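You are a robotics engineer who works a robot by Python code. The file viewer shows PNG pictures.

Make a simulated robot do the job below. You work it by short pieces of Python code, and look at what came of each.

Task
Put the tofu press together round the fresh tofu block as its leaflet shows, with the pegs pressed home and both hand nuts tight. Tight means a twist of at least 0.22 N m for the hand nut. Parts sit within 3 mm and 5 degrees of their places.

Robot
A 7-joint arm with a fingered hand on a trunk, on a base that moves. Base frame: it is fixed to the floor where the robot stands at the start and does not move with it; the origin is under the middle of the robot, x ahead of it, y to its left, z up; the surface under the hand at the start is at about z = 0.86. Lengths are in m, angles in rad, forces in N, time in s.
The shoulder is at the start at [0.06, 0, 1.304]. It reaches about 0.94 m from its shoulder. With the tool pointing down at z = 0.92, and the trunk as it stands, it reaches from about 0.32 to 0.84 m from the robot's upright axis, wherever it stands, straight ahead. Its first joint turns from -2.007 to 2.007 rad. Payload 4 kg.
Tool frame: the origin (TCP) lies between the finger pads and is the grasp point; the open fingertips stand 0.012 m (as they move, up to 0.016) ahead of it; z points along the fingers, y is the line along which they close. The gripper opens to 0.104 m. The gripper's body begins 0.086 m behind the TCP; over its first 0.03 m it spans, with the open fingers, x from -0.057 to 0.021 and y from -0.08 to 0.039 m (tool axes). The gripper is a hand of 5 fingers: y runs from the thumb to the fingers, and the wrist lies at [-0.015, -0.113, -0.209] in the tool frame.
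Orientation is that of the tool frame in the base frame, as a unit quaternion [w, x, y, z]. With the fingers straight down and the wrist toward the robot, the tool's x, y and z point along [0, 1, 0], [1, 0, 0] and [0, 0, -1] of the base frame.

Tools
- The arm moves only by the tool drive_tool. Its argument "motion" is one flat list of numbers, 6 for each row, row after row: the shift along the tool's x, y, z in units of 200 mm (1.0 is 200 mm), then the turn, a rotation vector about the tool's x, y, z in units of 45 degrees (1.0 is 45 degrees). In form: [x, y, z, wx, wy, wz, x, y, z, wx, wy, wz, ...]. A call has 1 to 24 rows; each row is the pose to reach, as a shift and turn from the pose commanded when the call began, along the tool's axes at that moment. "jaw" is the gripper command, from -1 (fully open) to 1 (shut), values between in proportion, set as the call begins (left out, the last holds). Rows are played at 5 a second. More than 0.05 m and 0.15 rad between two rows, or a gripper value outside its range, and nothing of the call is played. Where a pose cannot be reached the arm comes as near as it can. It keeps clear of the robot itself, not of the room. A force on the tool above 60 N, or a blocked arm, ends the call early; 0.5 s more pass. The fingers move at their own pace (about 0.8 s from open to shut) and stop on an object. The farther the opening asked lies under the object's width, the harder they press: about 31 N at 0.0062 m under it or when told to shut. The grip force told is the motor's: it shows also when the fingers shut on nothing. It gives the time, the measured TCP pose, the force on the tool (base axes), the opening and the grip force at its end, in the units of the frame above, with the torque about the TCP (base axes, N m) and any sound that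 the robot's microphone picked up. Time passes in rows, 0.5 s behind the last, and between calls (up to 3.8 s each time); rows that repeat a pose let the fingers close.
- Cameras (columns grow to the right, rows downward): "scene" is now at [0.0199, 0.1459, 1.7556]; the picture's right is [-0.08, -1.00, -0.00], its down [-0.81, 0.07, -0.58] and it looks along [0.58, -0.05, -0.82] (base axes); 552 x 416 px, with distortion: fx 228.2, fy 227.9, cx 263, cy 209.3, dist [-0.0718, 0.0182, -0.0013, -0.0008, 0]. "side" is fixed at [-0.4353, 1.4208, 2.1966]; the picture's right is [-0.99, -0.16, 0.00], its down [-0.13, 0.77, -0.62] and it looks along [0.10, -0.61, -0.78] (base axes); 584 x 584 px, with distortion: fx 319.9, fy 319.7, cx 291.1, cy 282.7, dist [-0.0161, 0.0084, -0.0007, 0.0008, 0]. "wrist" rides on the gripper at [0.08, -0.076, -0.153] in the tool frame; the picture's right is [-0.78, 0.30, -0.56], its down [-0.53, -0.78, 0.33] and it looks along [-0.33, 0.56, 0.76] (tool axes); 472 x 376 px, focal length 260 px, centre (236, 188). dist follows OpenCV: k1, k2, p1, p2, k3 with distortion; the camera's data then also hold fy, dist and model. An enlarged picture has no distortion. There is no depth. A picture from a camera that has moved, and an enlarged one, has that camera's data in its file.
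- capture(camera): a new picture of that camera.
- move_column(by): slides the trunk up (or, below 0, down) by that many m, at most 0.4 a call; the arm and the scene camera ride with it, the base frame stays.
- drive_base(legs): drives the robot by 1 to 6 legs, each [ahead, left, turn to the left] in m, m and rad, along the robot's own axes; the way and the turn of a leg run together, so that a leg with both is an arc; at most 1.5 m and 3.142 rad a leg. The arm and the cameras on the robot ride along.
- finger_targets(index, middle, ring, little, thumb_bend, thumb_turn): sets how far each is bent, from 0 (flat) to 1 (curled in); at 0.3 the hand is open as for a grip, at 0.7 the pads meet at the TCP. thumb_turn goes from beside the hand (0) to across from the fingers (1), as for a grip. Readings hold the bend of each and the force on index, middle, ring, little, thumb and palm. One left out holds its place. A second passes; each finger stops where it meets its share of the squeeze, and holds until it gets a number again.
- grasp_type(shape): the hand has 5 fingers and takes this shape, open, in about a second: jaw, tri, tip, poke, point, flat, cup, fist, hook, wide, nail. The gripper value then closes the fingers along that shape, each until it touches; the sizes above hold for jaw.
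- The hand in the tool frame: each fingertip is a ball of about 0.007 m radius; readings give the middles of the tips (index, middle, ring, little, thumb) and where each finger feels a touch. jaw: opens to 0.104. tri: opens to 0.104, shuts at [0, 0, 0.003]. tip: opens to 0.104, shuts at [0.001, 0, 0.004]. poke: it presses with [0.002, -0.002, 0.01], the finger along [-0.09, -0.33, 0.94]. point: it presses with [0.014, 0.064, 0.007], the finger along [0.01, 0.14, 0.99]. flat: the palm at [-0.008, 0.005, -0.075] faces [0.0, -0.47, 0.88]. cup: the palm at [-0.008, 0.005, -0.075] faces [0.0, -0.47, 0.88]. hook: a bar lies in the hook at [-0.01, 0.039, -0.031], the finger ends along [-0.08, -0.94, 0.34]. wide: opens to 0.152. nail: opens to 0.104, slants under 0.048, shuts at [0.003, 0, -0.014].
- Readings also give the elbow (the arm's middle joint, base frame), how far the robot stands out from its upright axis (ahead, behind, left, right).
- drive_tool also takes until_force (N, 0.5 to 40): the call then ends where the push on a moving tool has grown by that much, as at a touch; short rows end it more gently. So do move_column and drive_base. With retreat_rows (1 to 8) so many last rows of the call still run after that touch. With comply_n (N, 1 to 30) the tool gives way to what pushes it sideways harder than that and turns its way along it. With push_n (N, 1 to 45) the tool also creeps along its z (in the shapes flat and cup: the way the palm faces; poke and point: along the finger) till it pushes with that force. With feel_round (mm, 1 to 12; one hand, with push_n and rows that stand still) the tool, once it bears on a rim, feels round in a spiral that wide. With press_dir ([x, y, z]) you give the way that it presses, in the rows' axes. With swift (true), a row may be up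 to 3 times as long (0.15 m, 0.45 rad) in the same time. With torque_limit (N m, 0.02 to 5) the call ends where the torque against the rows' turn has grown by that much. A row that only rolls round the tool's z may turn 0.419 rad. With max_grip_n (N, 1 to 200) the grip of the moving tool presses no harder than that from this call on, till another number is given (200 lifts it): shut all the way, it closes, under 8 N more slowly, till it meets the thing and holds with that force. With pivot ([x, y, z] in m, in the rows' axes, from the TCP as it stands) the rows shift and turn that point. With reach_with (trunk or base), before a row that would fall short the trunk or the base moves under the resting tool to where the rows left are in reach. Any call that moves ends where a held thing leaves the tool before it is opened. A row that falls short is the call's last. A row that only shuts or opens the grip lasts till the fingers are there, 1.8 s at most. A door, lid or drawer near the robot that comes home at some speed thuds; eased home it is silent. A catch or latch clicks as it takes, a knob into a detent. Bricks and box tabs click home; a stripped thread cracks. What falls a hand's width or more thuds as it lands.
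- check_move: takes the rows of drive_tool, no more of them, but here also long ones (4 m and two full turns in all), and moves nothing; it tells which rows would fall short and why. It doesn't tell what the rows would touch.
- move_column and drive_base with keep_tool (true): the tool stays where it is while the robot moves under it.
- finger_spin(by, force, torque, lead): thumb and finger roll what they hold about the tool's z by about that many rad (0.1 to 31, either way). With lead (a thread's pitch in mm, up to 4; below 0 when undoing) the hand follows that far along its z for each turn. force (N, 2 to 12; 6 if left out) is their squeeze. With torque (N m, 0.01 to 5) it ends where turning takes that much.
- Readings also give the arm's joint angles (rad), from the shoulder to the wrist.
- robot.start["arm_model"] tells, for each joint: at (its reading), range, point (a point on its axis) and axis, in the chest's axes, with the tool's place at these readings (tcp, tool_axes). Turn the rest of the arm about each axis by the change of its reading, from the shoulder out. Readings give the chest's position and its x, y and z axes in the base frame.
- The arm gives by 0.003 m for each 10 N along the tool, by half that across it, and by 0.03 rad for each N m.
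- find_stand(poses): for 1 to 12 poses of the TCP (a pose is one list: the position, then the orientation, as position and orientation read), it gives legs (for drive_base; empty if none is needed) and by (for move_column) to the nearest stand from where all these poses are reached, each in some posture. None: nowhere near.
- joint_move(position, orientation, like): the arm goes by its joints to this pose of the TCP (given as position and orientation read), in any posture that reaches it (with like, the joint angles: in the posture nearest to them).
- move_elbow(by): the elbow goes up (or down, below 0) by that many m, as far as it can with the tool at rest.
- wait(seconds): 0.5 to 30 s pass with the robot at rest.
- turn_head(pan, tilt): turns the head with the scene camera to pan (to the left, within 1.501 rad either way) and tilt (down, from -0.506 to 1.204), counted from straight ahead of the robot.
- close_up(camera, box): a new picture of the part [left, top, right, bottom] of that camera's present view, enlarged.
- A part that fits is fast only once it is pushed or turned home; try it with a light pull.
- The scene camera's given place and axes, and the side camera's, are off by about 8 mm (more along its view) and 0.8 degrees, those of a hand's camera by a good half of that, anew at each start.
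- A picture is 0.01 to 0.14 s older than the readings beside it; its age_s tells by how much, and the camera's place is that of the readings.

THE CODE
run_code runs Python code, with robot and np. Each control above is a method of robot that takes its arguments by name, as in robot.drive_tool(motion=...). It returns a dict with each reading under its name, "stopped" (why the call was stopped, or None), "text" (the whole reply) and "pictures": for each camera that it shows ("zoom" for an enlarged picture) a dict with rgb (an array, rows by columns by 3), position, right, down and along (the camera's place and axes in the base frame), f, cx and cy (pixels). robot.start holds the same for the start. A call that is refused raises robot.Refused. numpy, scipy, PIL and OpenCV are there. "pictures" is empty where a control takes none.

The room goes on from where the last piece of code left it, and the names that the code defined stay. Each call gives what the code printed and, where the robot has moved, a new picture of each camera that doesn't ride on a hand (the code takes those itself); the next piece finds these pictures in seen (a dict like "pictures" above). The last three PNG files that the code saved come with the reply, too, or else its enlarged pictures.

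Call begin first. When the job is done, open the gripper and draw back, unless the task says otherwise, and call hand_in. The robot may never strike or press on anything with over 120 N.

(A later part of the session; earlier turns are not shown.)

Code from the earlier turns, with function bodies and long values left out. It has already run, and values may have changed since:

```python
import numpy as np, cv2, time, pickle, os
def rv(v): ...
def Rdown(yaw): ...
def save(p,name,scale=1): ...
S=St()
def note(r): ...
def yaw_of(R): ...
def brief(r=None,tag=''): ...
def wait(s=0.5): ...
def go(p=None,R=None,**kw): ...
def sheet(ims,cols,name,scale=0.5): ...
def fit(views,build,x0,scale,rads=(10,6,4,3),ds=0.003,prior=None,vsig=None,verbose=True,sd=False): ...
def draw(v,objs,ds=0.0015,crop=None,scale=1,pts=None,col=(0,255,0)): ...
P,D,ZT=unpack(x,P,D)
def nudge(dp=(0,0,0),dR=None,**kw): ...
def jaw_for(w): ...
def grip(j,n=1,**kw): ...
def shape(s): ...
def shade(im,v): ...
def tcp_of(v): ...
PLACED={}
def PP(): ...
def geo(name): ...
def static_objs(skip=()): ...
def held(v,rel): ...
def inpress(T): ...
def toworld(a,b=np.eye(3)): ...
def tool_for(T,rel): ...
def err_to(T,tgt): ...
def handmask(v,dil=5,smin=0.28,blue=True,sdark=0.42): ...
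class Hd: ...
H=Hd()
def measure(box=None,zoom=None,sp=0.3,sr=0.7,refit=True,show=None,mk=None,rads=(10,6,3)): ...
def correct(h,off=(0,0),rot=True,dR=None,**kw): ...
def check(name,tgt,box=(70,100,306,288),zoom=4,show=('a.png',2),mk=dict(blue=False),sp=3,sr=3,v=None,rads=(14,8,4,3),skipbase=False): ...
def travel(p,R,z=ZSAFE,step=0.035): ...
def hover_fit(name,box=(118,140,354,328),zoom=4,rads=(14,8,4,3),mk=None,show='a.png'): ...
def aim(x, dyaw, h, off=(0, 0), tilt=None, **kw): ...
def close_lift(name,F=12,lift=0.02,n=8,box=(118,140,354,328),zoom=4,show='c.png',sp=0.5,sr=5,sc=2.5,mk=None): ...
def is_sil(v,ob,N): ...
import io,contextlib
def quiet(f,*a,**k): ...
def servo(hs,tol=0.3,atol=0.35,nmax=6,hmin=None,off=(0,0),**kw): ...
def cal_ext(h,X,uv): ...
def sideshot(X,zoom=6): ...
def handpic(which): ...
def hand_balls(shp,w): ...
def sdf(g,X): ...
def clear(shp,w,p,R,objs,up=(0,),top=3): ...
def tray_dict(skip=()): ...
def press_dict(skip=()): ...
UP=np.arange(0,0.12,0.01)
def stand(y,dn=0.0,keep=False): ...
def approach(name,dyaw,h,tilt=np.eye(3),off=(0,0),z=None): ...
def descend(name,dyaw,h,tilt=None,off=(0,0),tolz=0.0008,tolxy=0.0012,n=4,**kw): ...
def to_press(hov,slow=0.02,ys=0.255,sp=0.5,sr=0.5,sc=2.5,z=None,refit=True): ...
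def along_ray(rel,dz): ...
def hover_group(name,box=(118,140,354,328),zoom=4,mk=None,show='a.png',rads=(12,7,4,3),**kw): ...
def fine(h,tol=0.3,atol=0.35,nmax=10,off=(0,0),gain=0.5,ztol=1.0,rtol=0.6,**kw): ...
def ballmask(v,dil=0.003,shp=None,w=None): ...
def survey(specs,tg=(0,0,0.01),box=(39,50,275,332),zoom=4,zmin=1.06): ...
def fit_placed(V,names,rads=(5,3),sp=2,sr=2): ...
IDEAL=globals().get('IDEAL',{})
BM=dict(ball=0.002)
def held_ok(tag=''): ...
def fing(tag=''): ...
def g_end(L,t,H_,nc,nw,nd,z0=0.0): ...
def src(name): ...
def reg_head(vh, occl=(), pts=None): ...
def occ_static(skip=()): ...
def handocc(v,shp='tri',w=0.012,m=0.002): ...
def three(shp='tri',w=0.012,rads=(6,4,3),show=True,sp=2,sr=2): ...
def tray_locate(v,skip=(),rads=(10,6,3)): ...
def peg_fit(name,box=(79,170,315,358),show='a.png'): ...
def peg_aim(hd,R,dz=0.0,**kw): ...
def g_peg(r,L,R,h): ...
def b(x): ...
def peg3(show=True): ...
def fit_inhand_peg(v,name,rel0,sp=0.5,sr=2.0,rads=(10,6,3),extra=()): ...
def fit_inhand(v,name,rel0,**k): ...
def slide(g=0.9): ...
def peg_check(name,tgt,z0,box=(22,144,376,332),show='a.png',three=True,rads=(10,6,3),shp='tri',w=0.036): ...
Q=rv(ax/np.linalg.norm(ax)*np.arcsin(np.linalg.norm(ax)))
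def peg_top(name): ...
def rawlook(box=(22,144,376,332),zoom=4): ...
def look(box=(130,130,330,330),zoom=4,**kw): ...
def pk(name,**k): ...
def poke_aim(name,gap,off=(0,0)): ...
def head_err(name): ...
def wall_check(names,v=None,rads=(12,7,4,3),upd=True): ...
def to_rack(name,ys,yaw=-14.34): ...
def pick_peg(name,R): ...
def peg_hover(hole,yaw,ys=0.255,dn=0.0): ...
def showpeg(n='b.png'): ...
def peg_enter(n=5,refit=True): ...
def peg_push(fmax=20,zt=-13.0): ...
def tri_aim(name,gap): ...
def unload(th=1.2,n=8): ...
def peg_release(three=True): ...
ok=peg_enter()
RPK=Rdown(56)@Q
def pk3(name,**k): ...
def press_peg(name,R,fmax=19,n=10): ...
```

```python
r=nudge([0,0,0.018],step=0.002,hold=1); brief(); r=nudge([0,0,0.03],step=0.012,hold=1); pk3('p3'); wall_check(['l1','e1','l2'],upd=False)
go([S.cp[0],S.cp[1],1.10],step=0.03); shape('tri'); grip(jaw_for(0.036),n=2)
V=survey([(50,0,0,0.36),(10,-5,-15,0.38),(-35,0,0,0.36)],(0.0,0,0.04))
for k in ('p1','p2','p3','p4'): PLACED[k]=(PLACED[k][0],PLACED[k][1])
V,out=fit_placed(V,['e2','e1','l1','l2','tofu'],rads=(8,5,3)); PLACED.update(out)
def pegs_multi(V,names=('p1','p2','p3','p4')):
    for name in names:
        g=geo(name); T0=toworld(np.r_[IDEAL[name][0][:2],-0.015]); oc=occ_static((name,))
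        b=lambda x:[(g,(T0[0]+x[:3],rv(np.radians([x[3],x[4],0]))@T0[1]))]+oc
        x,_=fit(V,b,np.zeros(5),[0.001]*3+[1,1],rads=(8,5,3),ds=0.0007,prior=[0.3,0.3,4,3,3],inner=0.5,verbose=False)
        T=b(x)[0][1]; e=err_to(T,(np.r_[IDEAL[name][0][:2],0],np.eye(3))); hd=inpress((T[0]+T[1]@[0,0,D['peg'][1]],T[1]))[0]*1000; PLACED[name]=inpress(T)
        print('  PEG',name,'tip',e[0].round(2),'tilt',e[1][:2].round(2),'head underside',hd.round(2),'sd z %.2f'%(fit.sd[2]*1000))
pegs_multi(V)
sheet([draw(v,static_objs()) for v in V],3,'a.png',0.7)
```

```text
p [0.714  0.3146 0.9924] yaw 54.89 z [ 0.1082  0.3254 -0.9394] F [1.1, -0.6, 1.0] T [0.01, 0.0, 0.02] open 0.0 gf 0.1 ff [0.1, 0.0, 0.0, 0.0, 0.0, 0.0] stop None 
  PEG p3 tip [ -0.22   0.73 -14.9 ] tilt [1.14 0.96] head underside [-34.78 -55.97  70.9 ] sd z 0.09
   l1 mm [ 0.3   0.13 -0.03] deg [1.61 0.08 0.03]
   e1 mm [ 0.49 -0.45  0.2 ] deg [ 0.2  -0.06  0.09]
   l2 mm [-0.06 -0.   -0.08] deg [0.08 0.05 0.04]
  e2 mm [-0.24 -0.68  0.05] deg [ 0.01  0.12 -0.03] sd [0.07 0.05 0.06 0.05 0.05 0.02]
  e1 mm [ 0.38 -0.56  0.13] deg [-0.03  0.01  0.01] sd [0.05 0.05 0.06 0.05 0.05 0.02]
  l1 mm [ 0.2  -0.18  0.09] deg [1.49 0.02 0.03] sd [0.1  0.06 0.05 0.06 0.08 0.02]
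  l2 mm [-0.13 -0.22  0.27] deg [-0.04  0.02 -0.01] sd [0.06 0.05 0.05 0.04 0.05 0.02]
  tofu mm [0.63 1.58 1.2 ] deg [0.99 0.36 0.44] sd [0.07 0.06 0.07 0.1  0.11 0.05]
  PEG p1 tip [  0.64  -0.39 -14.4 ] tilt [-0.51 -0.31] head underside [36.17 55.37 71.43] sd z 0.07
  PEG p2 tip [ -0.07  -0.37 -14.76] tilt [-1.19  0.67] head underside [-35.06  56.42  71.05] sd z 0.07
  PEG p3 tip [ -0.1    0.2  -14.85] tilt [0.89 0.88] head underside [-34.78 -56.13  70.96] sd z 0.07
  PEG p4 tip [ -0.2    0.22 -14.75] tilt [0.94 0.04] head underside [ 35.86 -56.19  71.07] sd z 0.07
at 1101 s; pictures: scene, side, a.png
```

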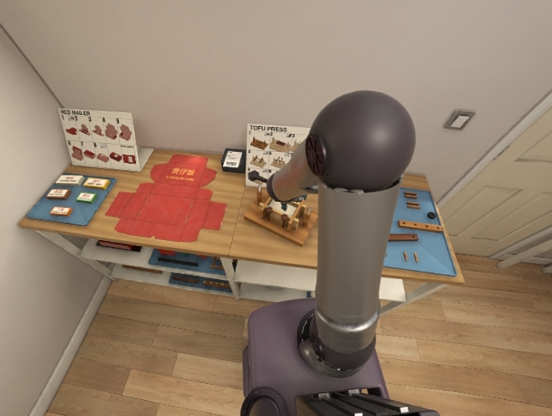

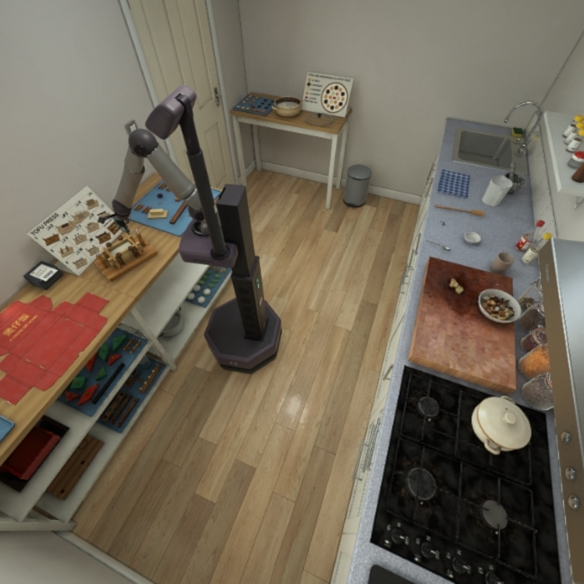

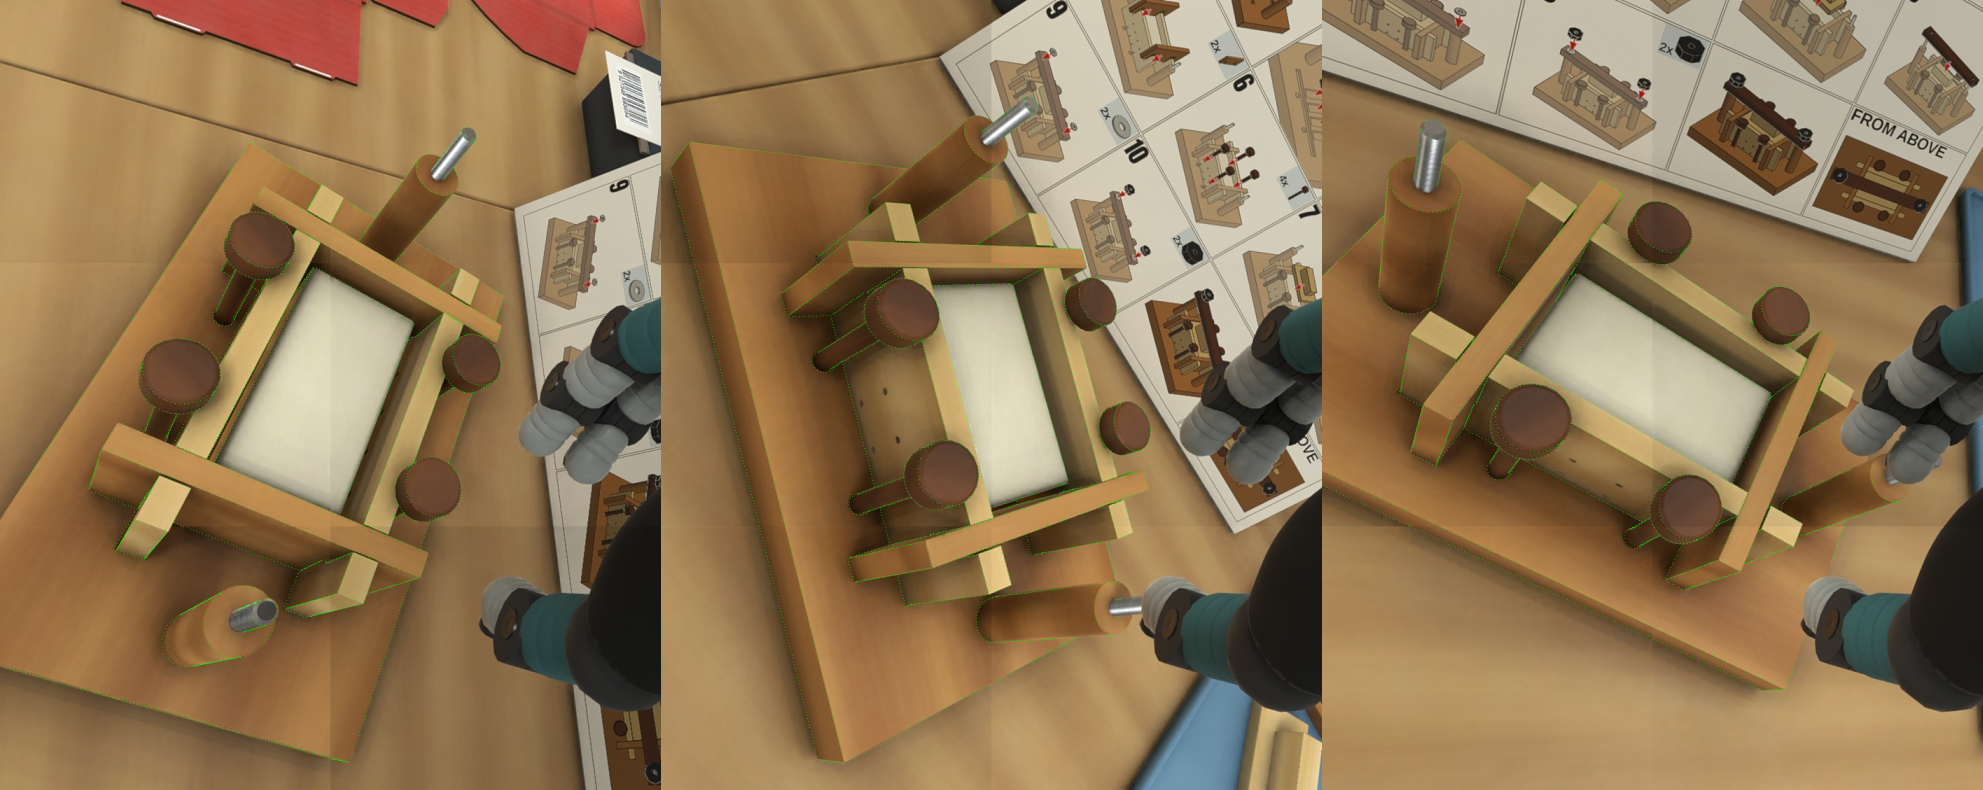

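```python
go([S.cp[0],S.cp[1],max(S.cp[2],1.1)]); shape('poke')
RPK=Rdown(40)@Q
go([0.66,0.42,1.09],RPK,step=0.03,astep=0.1); print(S.last['joint angles'],S.last['elbow'])
pk3('p1')
press_peg('p1',RPK,fmax=14)
r=nudge([0,0,0.014],step=0.002,hold=1); brief(); r=nudge([0,0,0.03],step=0.012,hold=1); pk3('p1'); wall_check(['l2','e2'],upd=False)
```

```text
[1.058, 1.162, 1.164, 1.937, -0.74, 0.098, -0.478] [0.3116, 0.0803, 1.4153]
  PEG p1 tip [  0.45   0.25 -14.37] tilt [-0.15 -0.26] head underside [36.07 55.48 71.46] sd z 0.12
  tip off [-0.4  4.9 14.9]
  tip off [ 0.1 -1.7  0.7]
[0.63, 0.59, 4.01] [0.667, 0.4372, 0.9847] [0.0018, 0.0011, 0.0028]
  PEG p1 tip [  0.47   0.16 -14.58] tilt [-0.31 -0.39] head underside [35.88 55.62 71.26] sd z 0.16
[-0.05, 0.43, 8.46] [0.6654, 0.4387, 0.9843] [0.0023, -0.0005, 0.003]
  PEG p1 tip [  0.48   0.15 -14.79] tilt [-0.48 -0.59] head underside [35.59 55.87 71.04] sd z 0.17
[-3.34, 0.48, 15.21] [0.6645, 0.4373, 0.9837] [0.0019, 0.0012, 0.0031]
  PEG p1 tip [  0.51   0.08 -14.67] tilt [-0.47 -0.41] head underside [35.89 55.79 71.16] sd z 0.16
 p [0.6663 0.4365 0.9909] yaw 39.23 z [ 0.193   0.2797 -0.9405] F [-0.3, 0.2, -0.1] T [0.01, -0.01, 0.0] open 0.0 gf 0.1 ff [0.0, 0.1, 0.0, 0.0, 0.0, 0.0] stop None 
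  PEG p1 tip [  0.45   0.29 -14.42] tilt [-0.39 -0.52] head underside [35.68 55.88 71.41] sd z 0.11
   l2 mm [-0.1  -0.15  0.24] deg [ 0.09 -0.02  0.05]
   e2 mm [-0.27 -0.61  0.17] deg [-0.08  0.04 -0.1 ]
at 1121 s; pictures: scene, side, a.png
```

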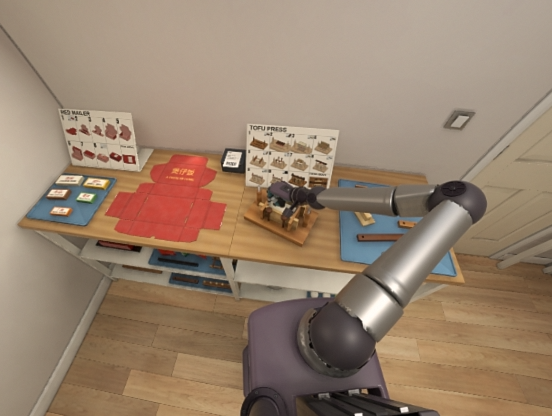

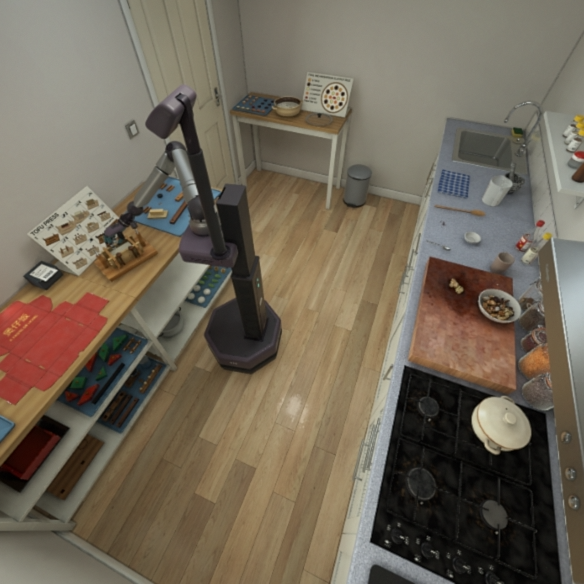

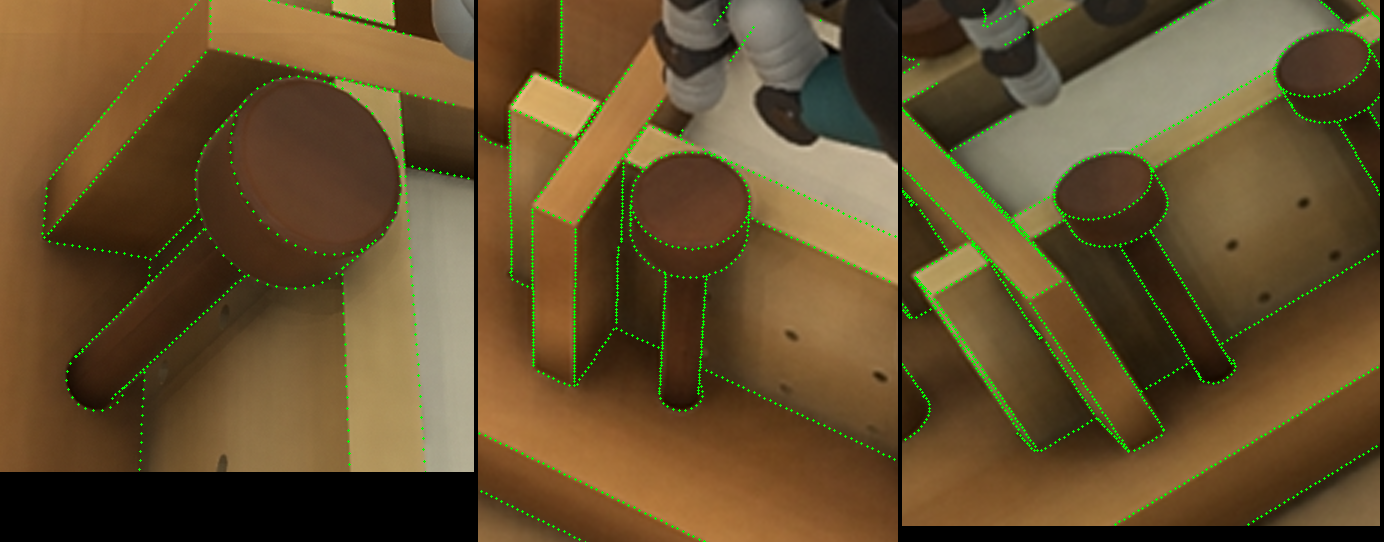

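```python
go([S.cp[0],S.cp[1],1.14],step=0.035); shape('tri')
go([0.68,0.30,1.16],Rdown(-20),step=0.035,jaw=jaw_for(0.05))
r=note(robot.move_elbow(by=0.15)); print(r['joint angles'],r['elbow'])
stand(0.08)
print(D['lid'])
hl=D['lid'][2]+D['lid'][5]-0.009+0.0035
p,R=approach('lid',-90,hl,z=1.12); print(S.last['joint angles'])
print(clear('tri',0.05,p,R,tray_dict(),UP,top=4))
go([p[0],p[1],p[2]+0.07],hold=1,step=0.02)
KW=dict(box=(22,144,376,332),zoom=4,mk=BM)
x=hover_fit('lid',**KW); print(x,P['lid']); brief()
```

```text
[-0.133, 0.429, -0.264, 1.854, -0.223, 0.244, 0.471] [0.3006, 0.3821, 1.5955]
  base at [0.0194, 0.0787, 1.2758]
[0.1164 0.0646 0.0112 0.0794 0.0256 0.0282]
[-0.471, 0.963, -0.759, 1.297, -0.04, 0.902, 1.407]
[(11.4, 'lid', 'thumb'), (68.5, 'w2', 'middle'), (86.2, 'beam', 'little'), (116.5, 'rack', 'middle')]
  fit: n 504 median px 0.43 in 1px 0.90
  refit lid [ 0.6738 -0.0016 12.0394  0.8649] shift mm [1.1 0.8] sd [0.0325 0.0479 0.0355 0.1285]
  part in tool frame [ -0.8   3.5 103.6] tips [[0.0077, 0.0318, 0.0043], [-0.009, 0.0319, 0.004], [0.0, -0.0326, 0.0029]]
[ 0.6738 -0.0016 12.0394  0.8649] [ 0.6726 -0.0024 12.0753]
 p [0.673  0.0001 0.9691] yaw -78.07 z [-0.0018 -0.0022 -1.    ] F [0.7, 0.9, 0.4] T [0.01, 0.02, 0.0] open 0.0493 gf 0.1 ff [0.0, 0.1, 0.0, 0.0, 0.0, 0.0] stop None
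at 1135 s; pictures: scene, side, a.png
```

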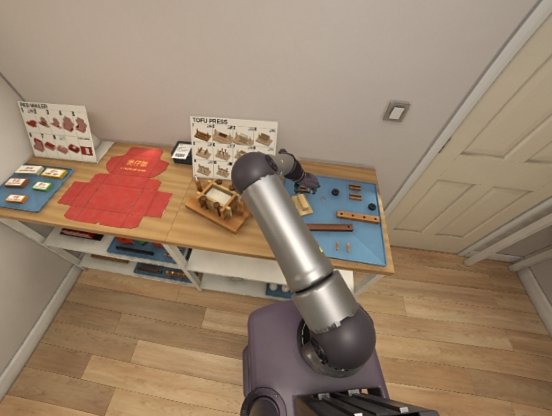

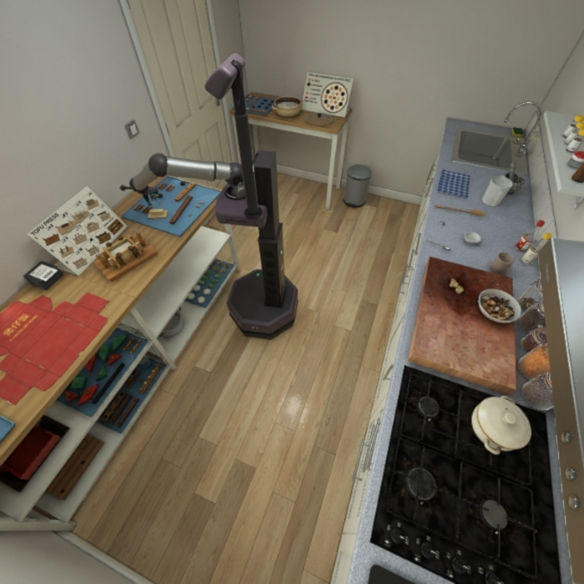

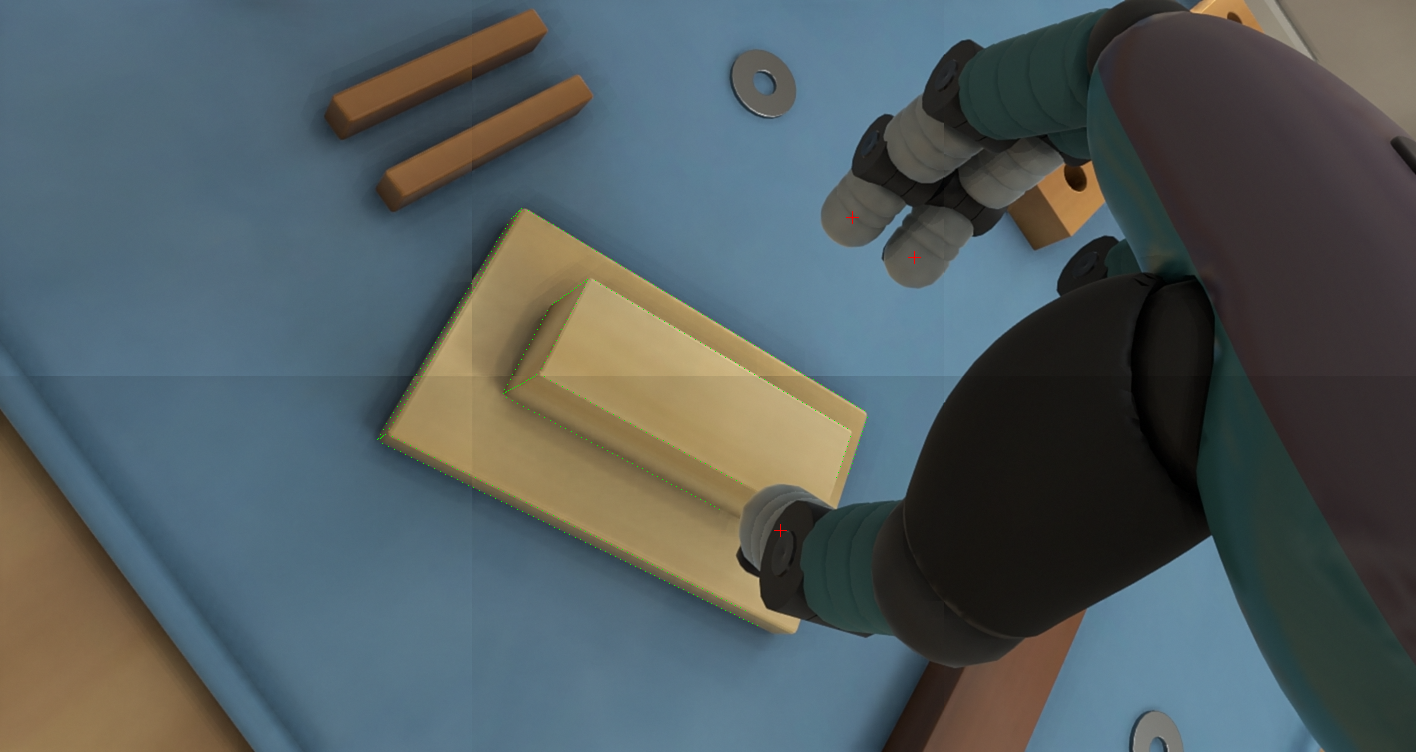

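```python
KW=dict(box=(22,144,376,332),zoom=4,mk=BM)
descend('lid',-90,hl,**KW); brief()
close_lift('lid',F=16,lift=0.025,box=(22,144,376,332),zoom=4,mk=BM,sc=1.5); held_ok(); print(H.rel)
```

```text
refit lid [ 0.6726 -0.0022 12.0844  0.8647] shift mm [-0.   0.2] sd [0.0279 0.0595 0.049  0.1166]
  part in tool frame [ 2.5 -1.  34.1] tips [[0.0077, 0.0318, 0.0043], [-0.009, 0.0319, 0.004], [0.0, -0.0326, 0.0029]]
  refit lid [ 0.6734 -0.0018 11.9915  0.8657] shift mm [0.8 0.6] sd [0.0283 0.062  0.0508 0.1177]
  part in tool frame [-1.1 -0.7 34.4] tips [[0.0077, 0.0318, 0.0043], [-0.009, 0.0319, 0.004], [0.0, -0.0326, 0.0029]]
 p [ 0.6725 -0.0053  0.8999] yaw -78.07 z [ 0.0062 -0.0014 -1.    ] F [0.9, -0.4, -0.2] T [-0.07, -0.02, 0.03] open 0.0493 gf 0.1 ff [0.0, 0.1, 0.0, 0.0, 0.1, 0.1] stop None 
 p [ 0.6724 -0.0051  0.8999] yaw -78.07 z [ 0.0042 -0.0016 -1.    ] F [0.07, -0.01, 0.07] T [-0.03, 0.06, -0.05] open 0.0183 gf 16.5 ff [7.7, 7.7, 0.0, 0.0, 15.2, 0.0] stop None 
[[0.0091, 0.0145, 0.0043], [-0.0078, 0.015, 0.0046], [-0.0245, -0.0055, -0.0655], [-0.0374, -0.0046, -0.0705], [0.0002, -0.0204, 0.0028]]
  fit: n 290 median px 0.37 in 1px 0.73
  refit lid [ 0.673  -0.0041 12.3111  0.8589] shift mm [-0.4 -2.3] sd [0.0333 0.0524 0.0383 0.1415]
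  part in tool frame [-1.9  1.6 41.2] tips [[0.0091, 0.0145, 0.0043], [-0.0078, 0.015, 0.0046], [0.0002, -0.0204, 0.0028]]
 p [ 0.6748 -0.0027  0.9251] yaw -78.07 z [ 0.0062 -0.0014 -1.    ] F [0.04, -0.1, -1.04] T [-0.02, -0.02, -0.01] open 0.0177 gf 15.9 ff [7.3, 8.1, 0.0, 0.0, 15.4, 0.0] stop None 
  fit: n 409 median px 0.77 in 1px 0.55
  in hand change mm [0.62 1.27 0.5 ] deg [-6.1  -3.77 -0.76] sd [0.05 0.18 0.34 0.65 0.35 0.11]
(array([-0.0011,  0.0005,  0.0407]), array([[ 0.9993,  0.0098, -0.0364],
       [ 0.0056, -0.9933, -0.1153],
       [-0.0373,  0.115 , -0.9927]]))
 p [ 0.6748 -0.0027  0.9251] yaw -78.07 z [ 0.0062 -0.0014 -1.    ] F [0.04, -0.1, -1.04] T [-0.02, -0.02, -0.01] open 0.0177 gf 15.9 ff [7.3, 8.1, 0.0, 0.0, 15.4, 0.0] stop None 
(array([-0.0011,  0.0005,  0.0407]), array([[ 0.9993,  0.0098, -0.0364],
       [ 0.0056, -0.9933, -0.1153],
       [-0.0373,  0.115 , -0.9927]]))
at 1151 s; pictures: scene, side, a.png, c.png
```

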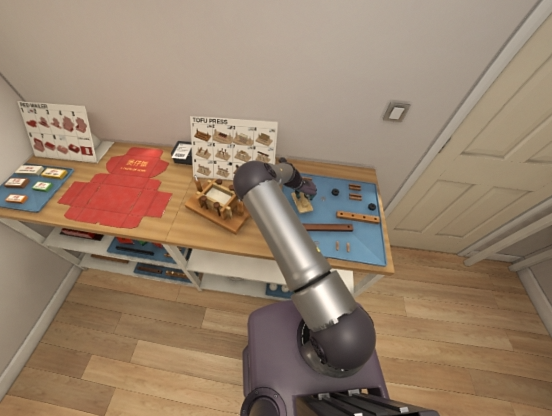

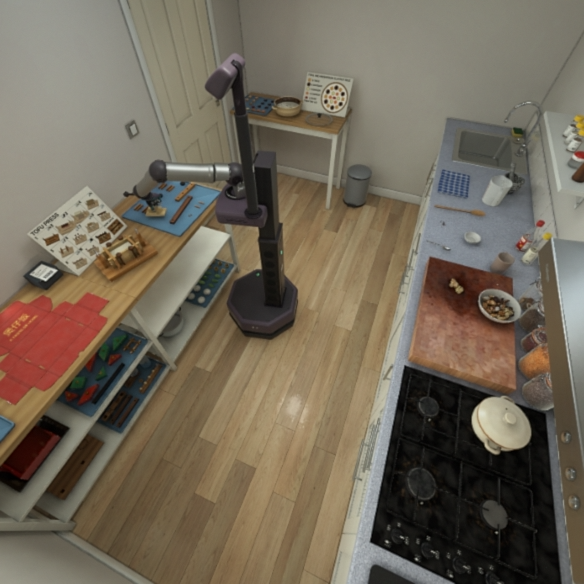

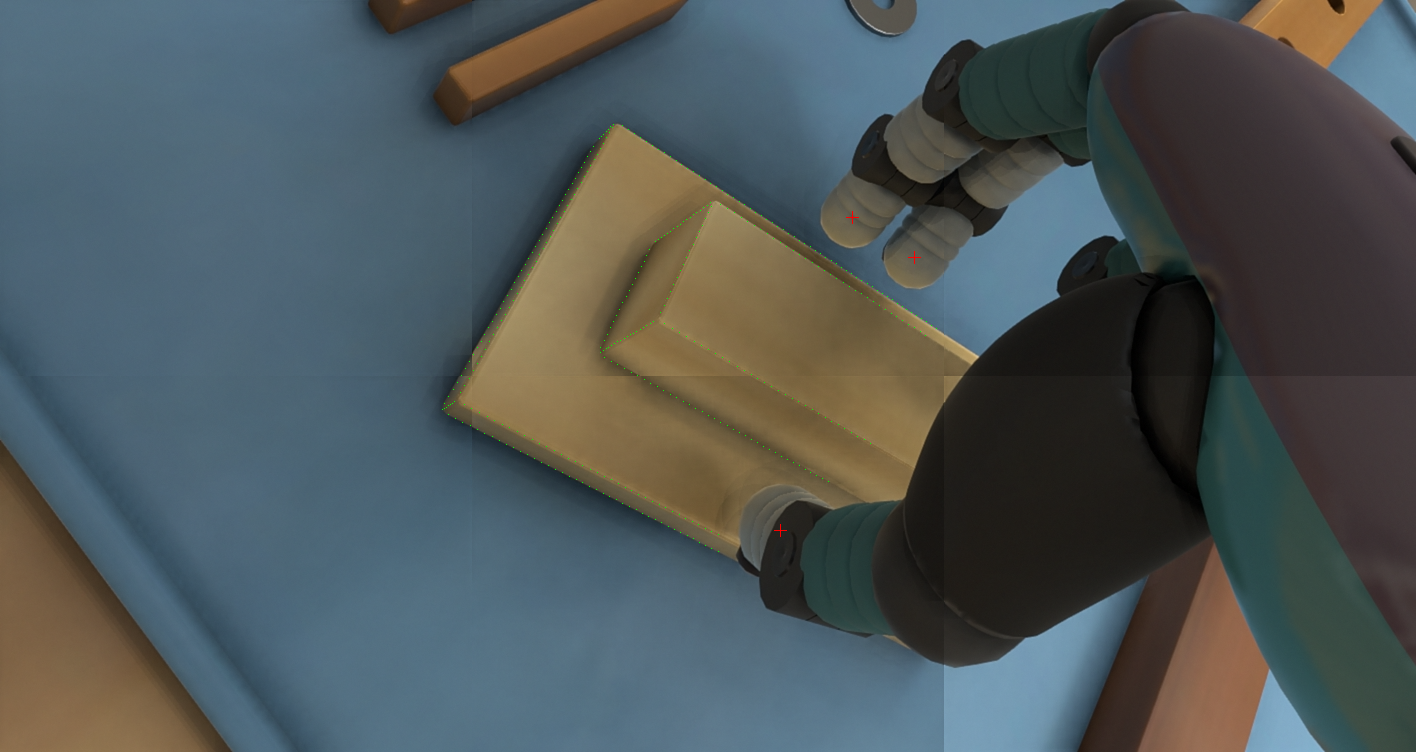

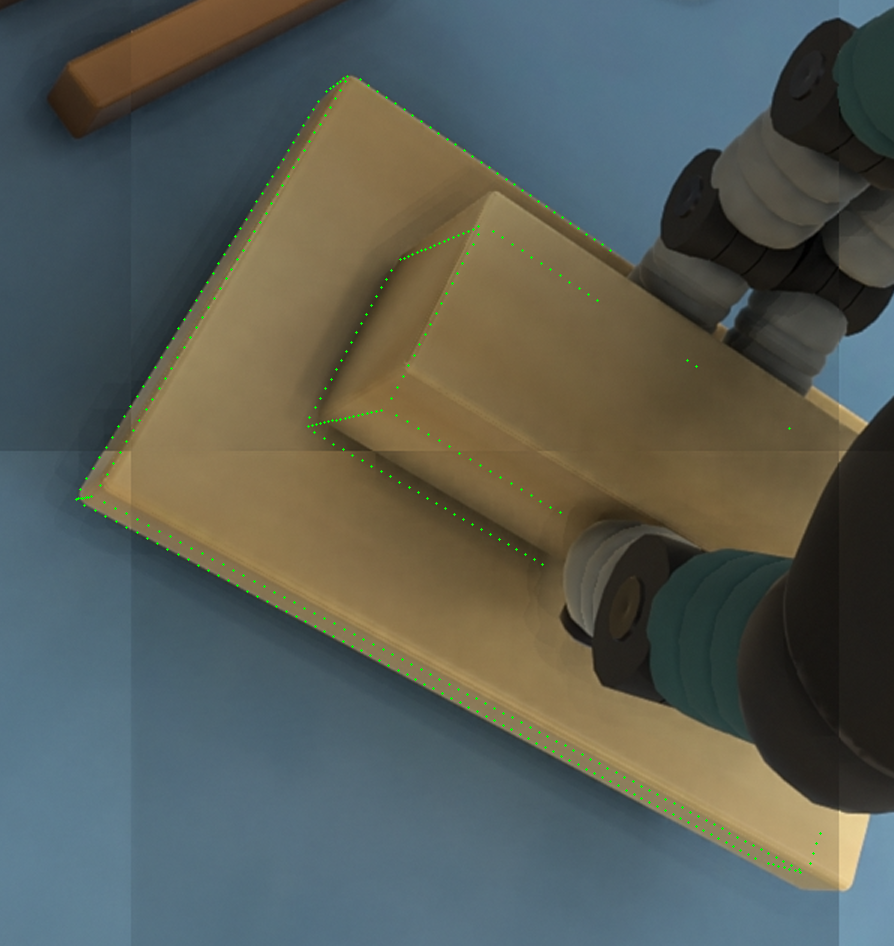

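```python
v=look((22,144,376,332),4,**BM); best=None
H.rel=(np.array([-0.001,-0.003,0.0344]),np.diag([1.,-1,-1]))
H.rel=fit_inhand(v,'lid',H.rel,sp=1.0,sr=1.5,rads=(10,6,4,3)); print(H.rel)
H.rel=fit_inhand(v,'lid',H.rel,sp=1.0,sr=1.5,rads=(4,3)); print(H.rel)
save(draw(v,[(geo('lid'),held(v,H.rel))],scale=1.5,crop=[0]),'a.png'); fing()
```

```text
fit: n 606 median px 0.41 in 1px 0.75
  in hand change mm [ 0.57 -0.66 -0.01] deg [ 1.    0.29 -1.39] sd [0.03 0.05 0.1  0.2  0.12 0.04]
(array([-0.0006, -0.0022,  0.0344]), array([[ 0.9997,  0.0243,  0.0011],
       [ 0.0242, -0.9995,  0.018 ],
       [ 0.0015, -0.018 , -0.9998]]))
  fit: n 604 median px 0.40 in 1px 0.76
  in hand change mm [0. 0. 0.] deg [ 0.01 -0.    0.  ] sd [0.03 0.05 0.1  0.2  0.12 0.04]
(array([-0.0006, -0.0022,  0.0344]), array([[ 0.9997,  0.0243,  0.001 ],
       [ 0.0242, -0.9995,  0.0182],
       [ 0.0014, -0.0182, -0.9998]]))
 t 1150.7 open 0.0177 gf 15.9 [7.3, 8.1, 0.0, 0.0, 15.4, 0.0] [ 7.9 15.1  3.5] [-7.8 15.   4.6] [  1.3 -20.    2.6]
at 1151 s; pictures: a.png
```

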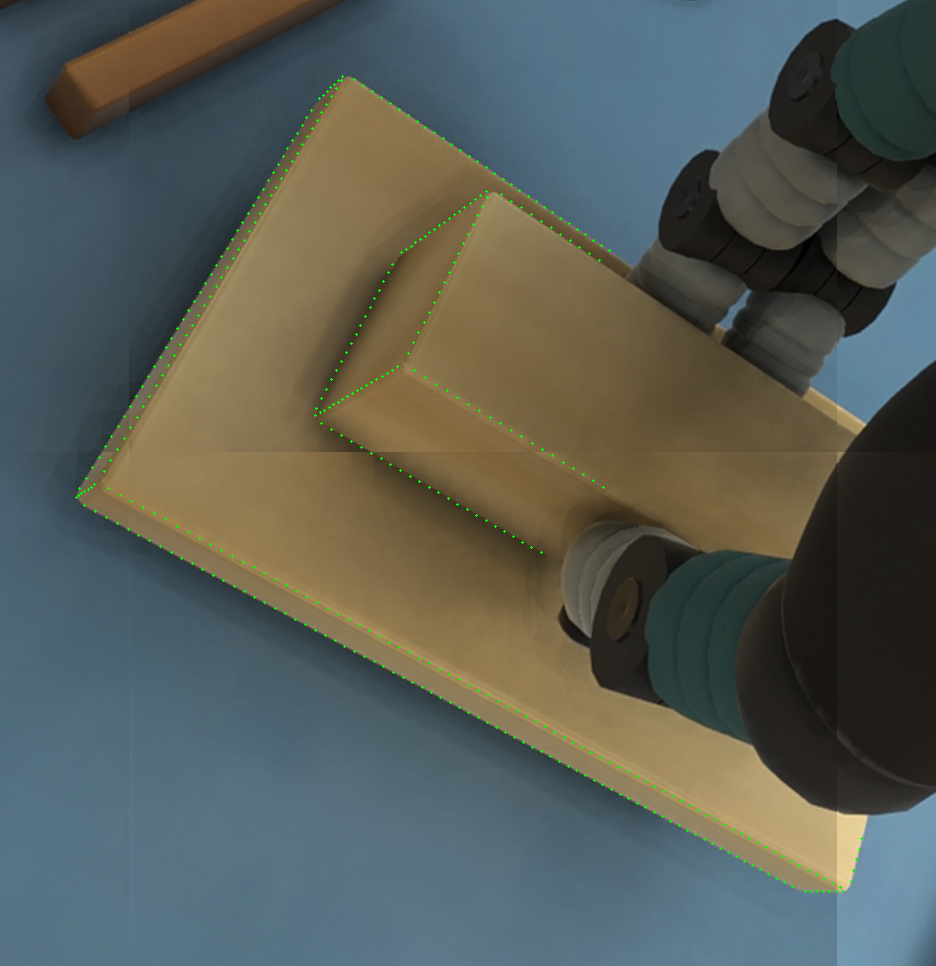

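```python
H.tgt=(np.array([0.0001,-0.0005,0.054]),np.eye(3))
p,R=tool_for(toworld(*H.tgt),H.rel); print(p,yaw_of(R))
for w in (0.026,0.036): print(clear('tri',w,p,R,press_dict(),UP,top=4))
r=go([S.cp[0],S.cp[1],1.12],step=0.02,hold=1); held_ok(); P.pop('lid')
H.box=(22,144,376,332); H.zoom=4; H.mk=BM
to_press(0.045,z=1.12,sp=0.7,sr=1.0,sc=1.0,refit=False)
MK=dict(sp=0.5,sr=1.0,rads=(10,6,4,3))
quiet(measure,refit=True,**MK); held_ok(); print(S.last['elbow'])
save(draw(H.v,static_objs()+[(geo('lid'),H.T)]),'b.png')
```

```text
[0.6925 0.3803 0.9794] -32.78101423071093
[(10.4, 'l2', 'thumb'), (12.5, 'l1', 'middle'), (15.4, 'p3', 'middle'), (19.1, 'p4', 'index')]
[(7.1, 'l2', 'thumb'), (9.8, 'l1', 'middle'), (13.5, 'p3', 'middle'), (16.9, 'p4', 'index')]
 p [ 0.6766 -0.0031  1.1213] yaw -77.94 z [ 0.0062 -0.0014 -1.    ] F [0.5, 0.4, -2.0] T [0.0, 0.03, 0.02] open 0.0182 gf 15.8 ff [7.4, 8.5, 0.1, 0.0, 15.9, 0.0] stop None 
[0.6925 0.3803 1.0244] -32.78101423071093 [ 0.0159 -0.0091 -0.9998]
  base at [0.0601, 0.2567, 1.2774]
 p [0.6935 0.3789 1.1204] yaw -32.87 z [ 0.0147 -0.0102 -0.9998] F [-0.4, -1.1, -0.1] T [-0.01, -0.01, 0.0] open 0.0183 gf 16.5 ff [7.5, 8.5, 0.0, 0.1, 15.8, 0.0] stop None 
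[-0.784, 0.792, -0.639, 1.546, -0.197, 0.511, 1.124]
 p [0.6902 0.3788 1.0246] yaw -32.87 z [ 0.0183 -0.0128 -0.9997] F [0.6, -0.1, -0.9] T [0.01, 0.01, 0.04] open 0.018 gf 16.2 ff [6.6, 8.6, 0.0, 0.0, 15.2, 0.0] stop None 
[-0.787, 0.997, -0.635, 1.562, -0.159, 0.337, 1.22]
  PART err mm [ 0.27  1.68 44.02] deg [-0.2   0.11 -0.14] | tcp [0.6912 0.3816 1.0234] cmd [0.6915 0.379  1.025 ]
  in hand change mm [-0.08 -0.02  0.06] deg [0.14 0.55 1.81] sd [0.03 0.06 0.11 0.22 0.12 0.05]
  PART err mm [ 0.21  1.73 44.06] deg [0.33 0.3  1.68] | tcp [0.6912 0.3816 1.0234] cmd [0.6915 0.379  1.025 ]
 p [0.6902 0.3788 1.0246] yaw -32.87 z [ 0.0183 -0.0128 -0.9997] F [0.6, -0.1, -0.9] T [0.01, 0.01, 0.04] open 0.018 gf 16.2 ff [6.6, 8.6, 0.0, 0.0, 15.2, 0.0] stop None 
[0.3232, 0.4661, 1.4677]
at 1163 s; pictures: scene, side, a.png, b.png
```

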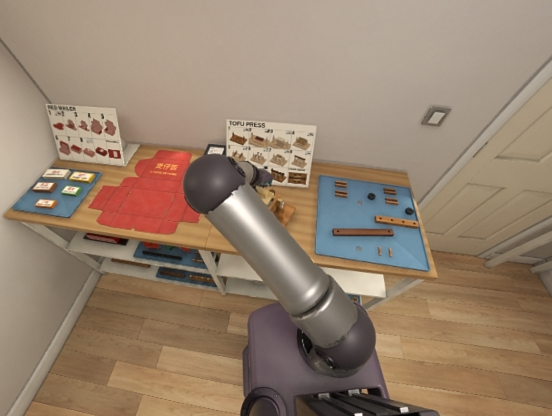

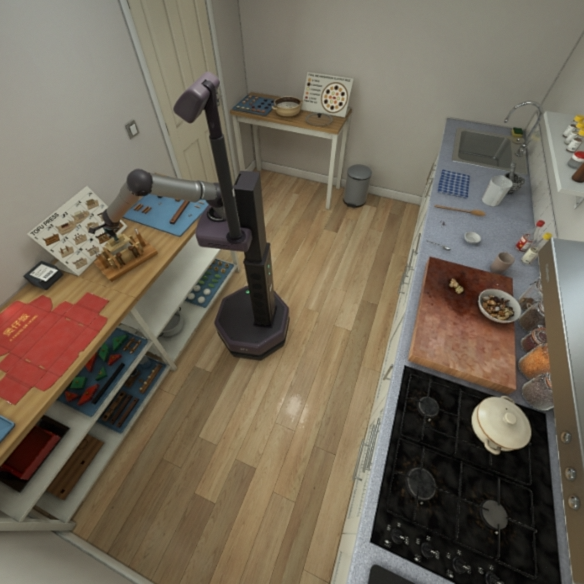

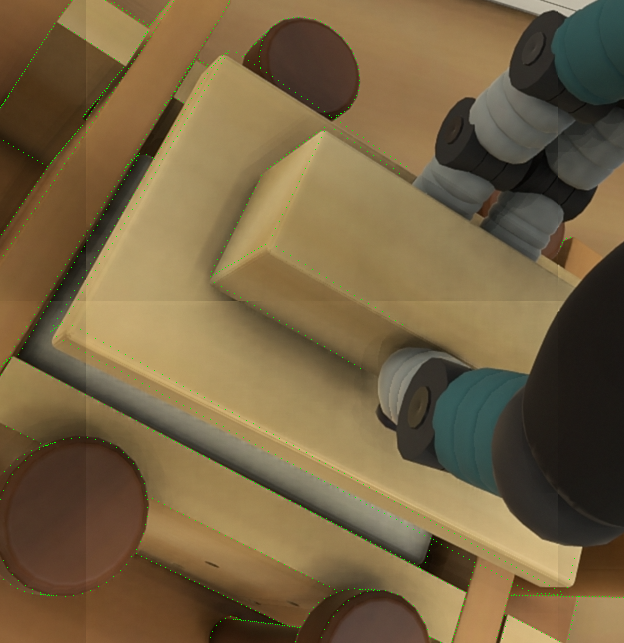

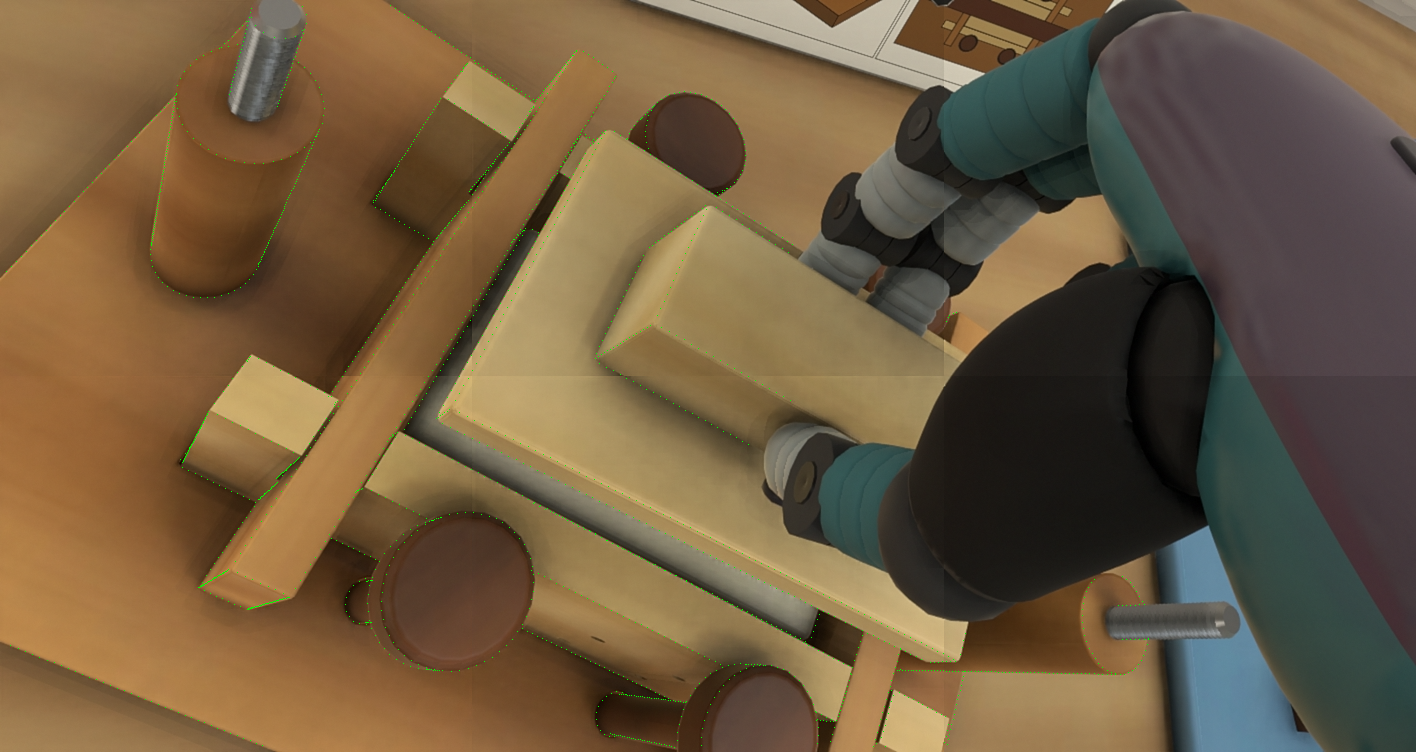

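```python
correct(0.021,step=0.004); quiet(measure,refit=True,**MK)
ok=fine(0.0195,tol=0.4,atol=0.35,rtol=0.6,refit=True,nmax=8,**MK); print(ok)
if ok:
    r=nudge([0,0,-0.011],step=0.0008,until_force=2.5); wait(0.5); brief()
    quiet(measure,refit=True,sp=0.4,sr=0.7,rads=(5,3))
save(draw(H.v,static_objs()+[(geo('lid'),H.T)]),'b.png')
```

```text
in hand change mm [0.23 0.37 0.02] deg [-0.22 -0.28 -0.22] sd [0.03 0.05 0.11 0.22 0.12 0.05]
  PART err mm [ 1.51 -0.46 20.72] deg [-0.33  0.24 -0.07] | tcp [0.6934 0.3811 1.    ] cmd [0.6925 0.3778 1.002 ]
  in hand change mm [-0.01  0.    0.01] deg [0.11 0.06 0.01] sd [0.03 0.06 0.11 0.22 0.12 0.05]
  PART err mm [ 0.04 -1.29 19.75] deg [-0.25  0.17 -0.06] | tcp [0.6932 0.3794 0.9991] cmd [0.6919 0.3773 1.0014]
  in hand change mm [ 0.    0.01 -0.  ] deg [-0.09 -0.06 -0.01] sd [0.03 0.05 0.11 0.22 0.12 0.05]
  PART err mm [-0.2   0.68 19.26] deg [-0.35  0.24 -0.05] | tcp [0.6914 0.3804 0.9986] cmd [0.6914 0.3776 1.0014]
  in hand change mm [0.11 0.22 0.05] deg [ 0.47  0.19 -1.17] sd [0.04 0.06 0.11 0.23 0.12 0.05]
  PART err mm [ 0.04  0.98 19.41] deg [ 0.07 -0.02 -1.25] | tcp [0.6912 0.3805 0.9987] cmd [0.6917 0.3775 1.0014]
  in hand change mm [-0.04  0.15  0.1 ] deg [ 0.06  0.4  -1.61] sd [0.04 0.06 0.1  0.23 0.11 0.05]
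  PART err mm [-0.01  0.16 19.79] deg [ 0.71 -0.18 -1.9 ] | tcp [0.692  0.3796 0.9989] cmd [0.6921 0.3773 1.0014]
  in hand change mm [-0.01  0.01  0.01] deg [-0.1   0.02 -0.02] sd [0.03 0.05 0.1  0.21 0.11 0.04]
  PART err mm [ 0.06 -0.01 20.73] deg [-0.04  0.2  -0.36] | tcp [0.6919 0.38   0.9999] cmd [0.692  0.3774 1.0014]
  in hand change mm [-0.08 -0.2   0.09] deg [-0.27 -0.72  1.69] sd [0.03 0.05 0.1  0.22 0.11 0.05]
  PART err mm [-0.9  -0.45 20.48] deg [-0.78  0.08  1.82] | tcp [0.6919 0.3792 0.9996] cmd [0.692  0.3774 1.0008]
  in hand change mm [-0.04 -0.01 -0.01] deg [0.31 0.02 0.08] sd [0.03 0.06 0.1  0.22 0.11 0.05]
  PART err mm [ 0.07 -0.95 19.43] deg [-0.31 -0.52  0.38] | tcp [0.6929 0.3794 0.9985] cmd [0.6923 0.3777 1.0007]
  in hand change mm [-0.11  0.01  0.02] deg [0.74 0.12 0.16] sd [0.03 0.06 0.11 0.2  0.11 0.04]
  PART err mm [ 0.6   0.96 19.63] deg [ 0.65 -0.79  0.06] | tcp [0.692  0.3809 0.9987] cmd [0.692  0.3781 1.0007]
False
at 1170 s; pictures: scene, side, b.png
```

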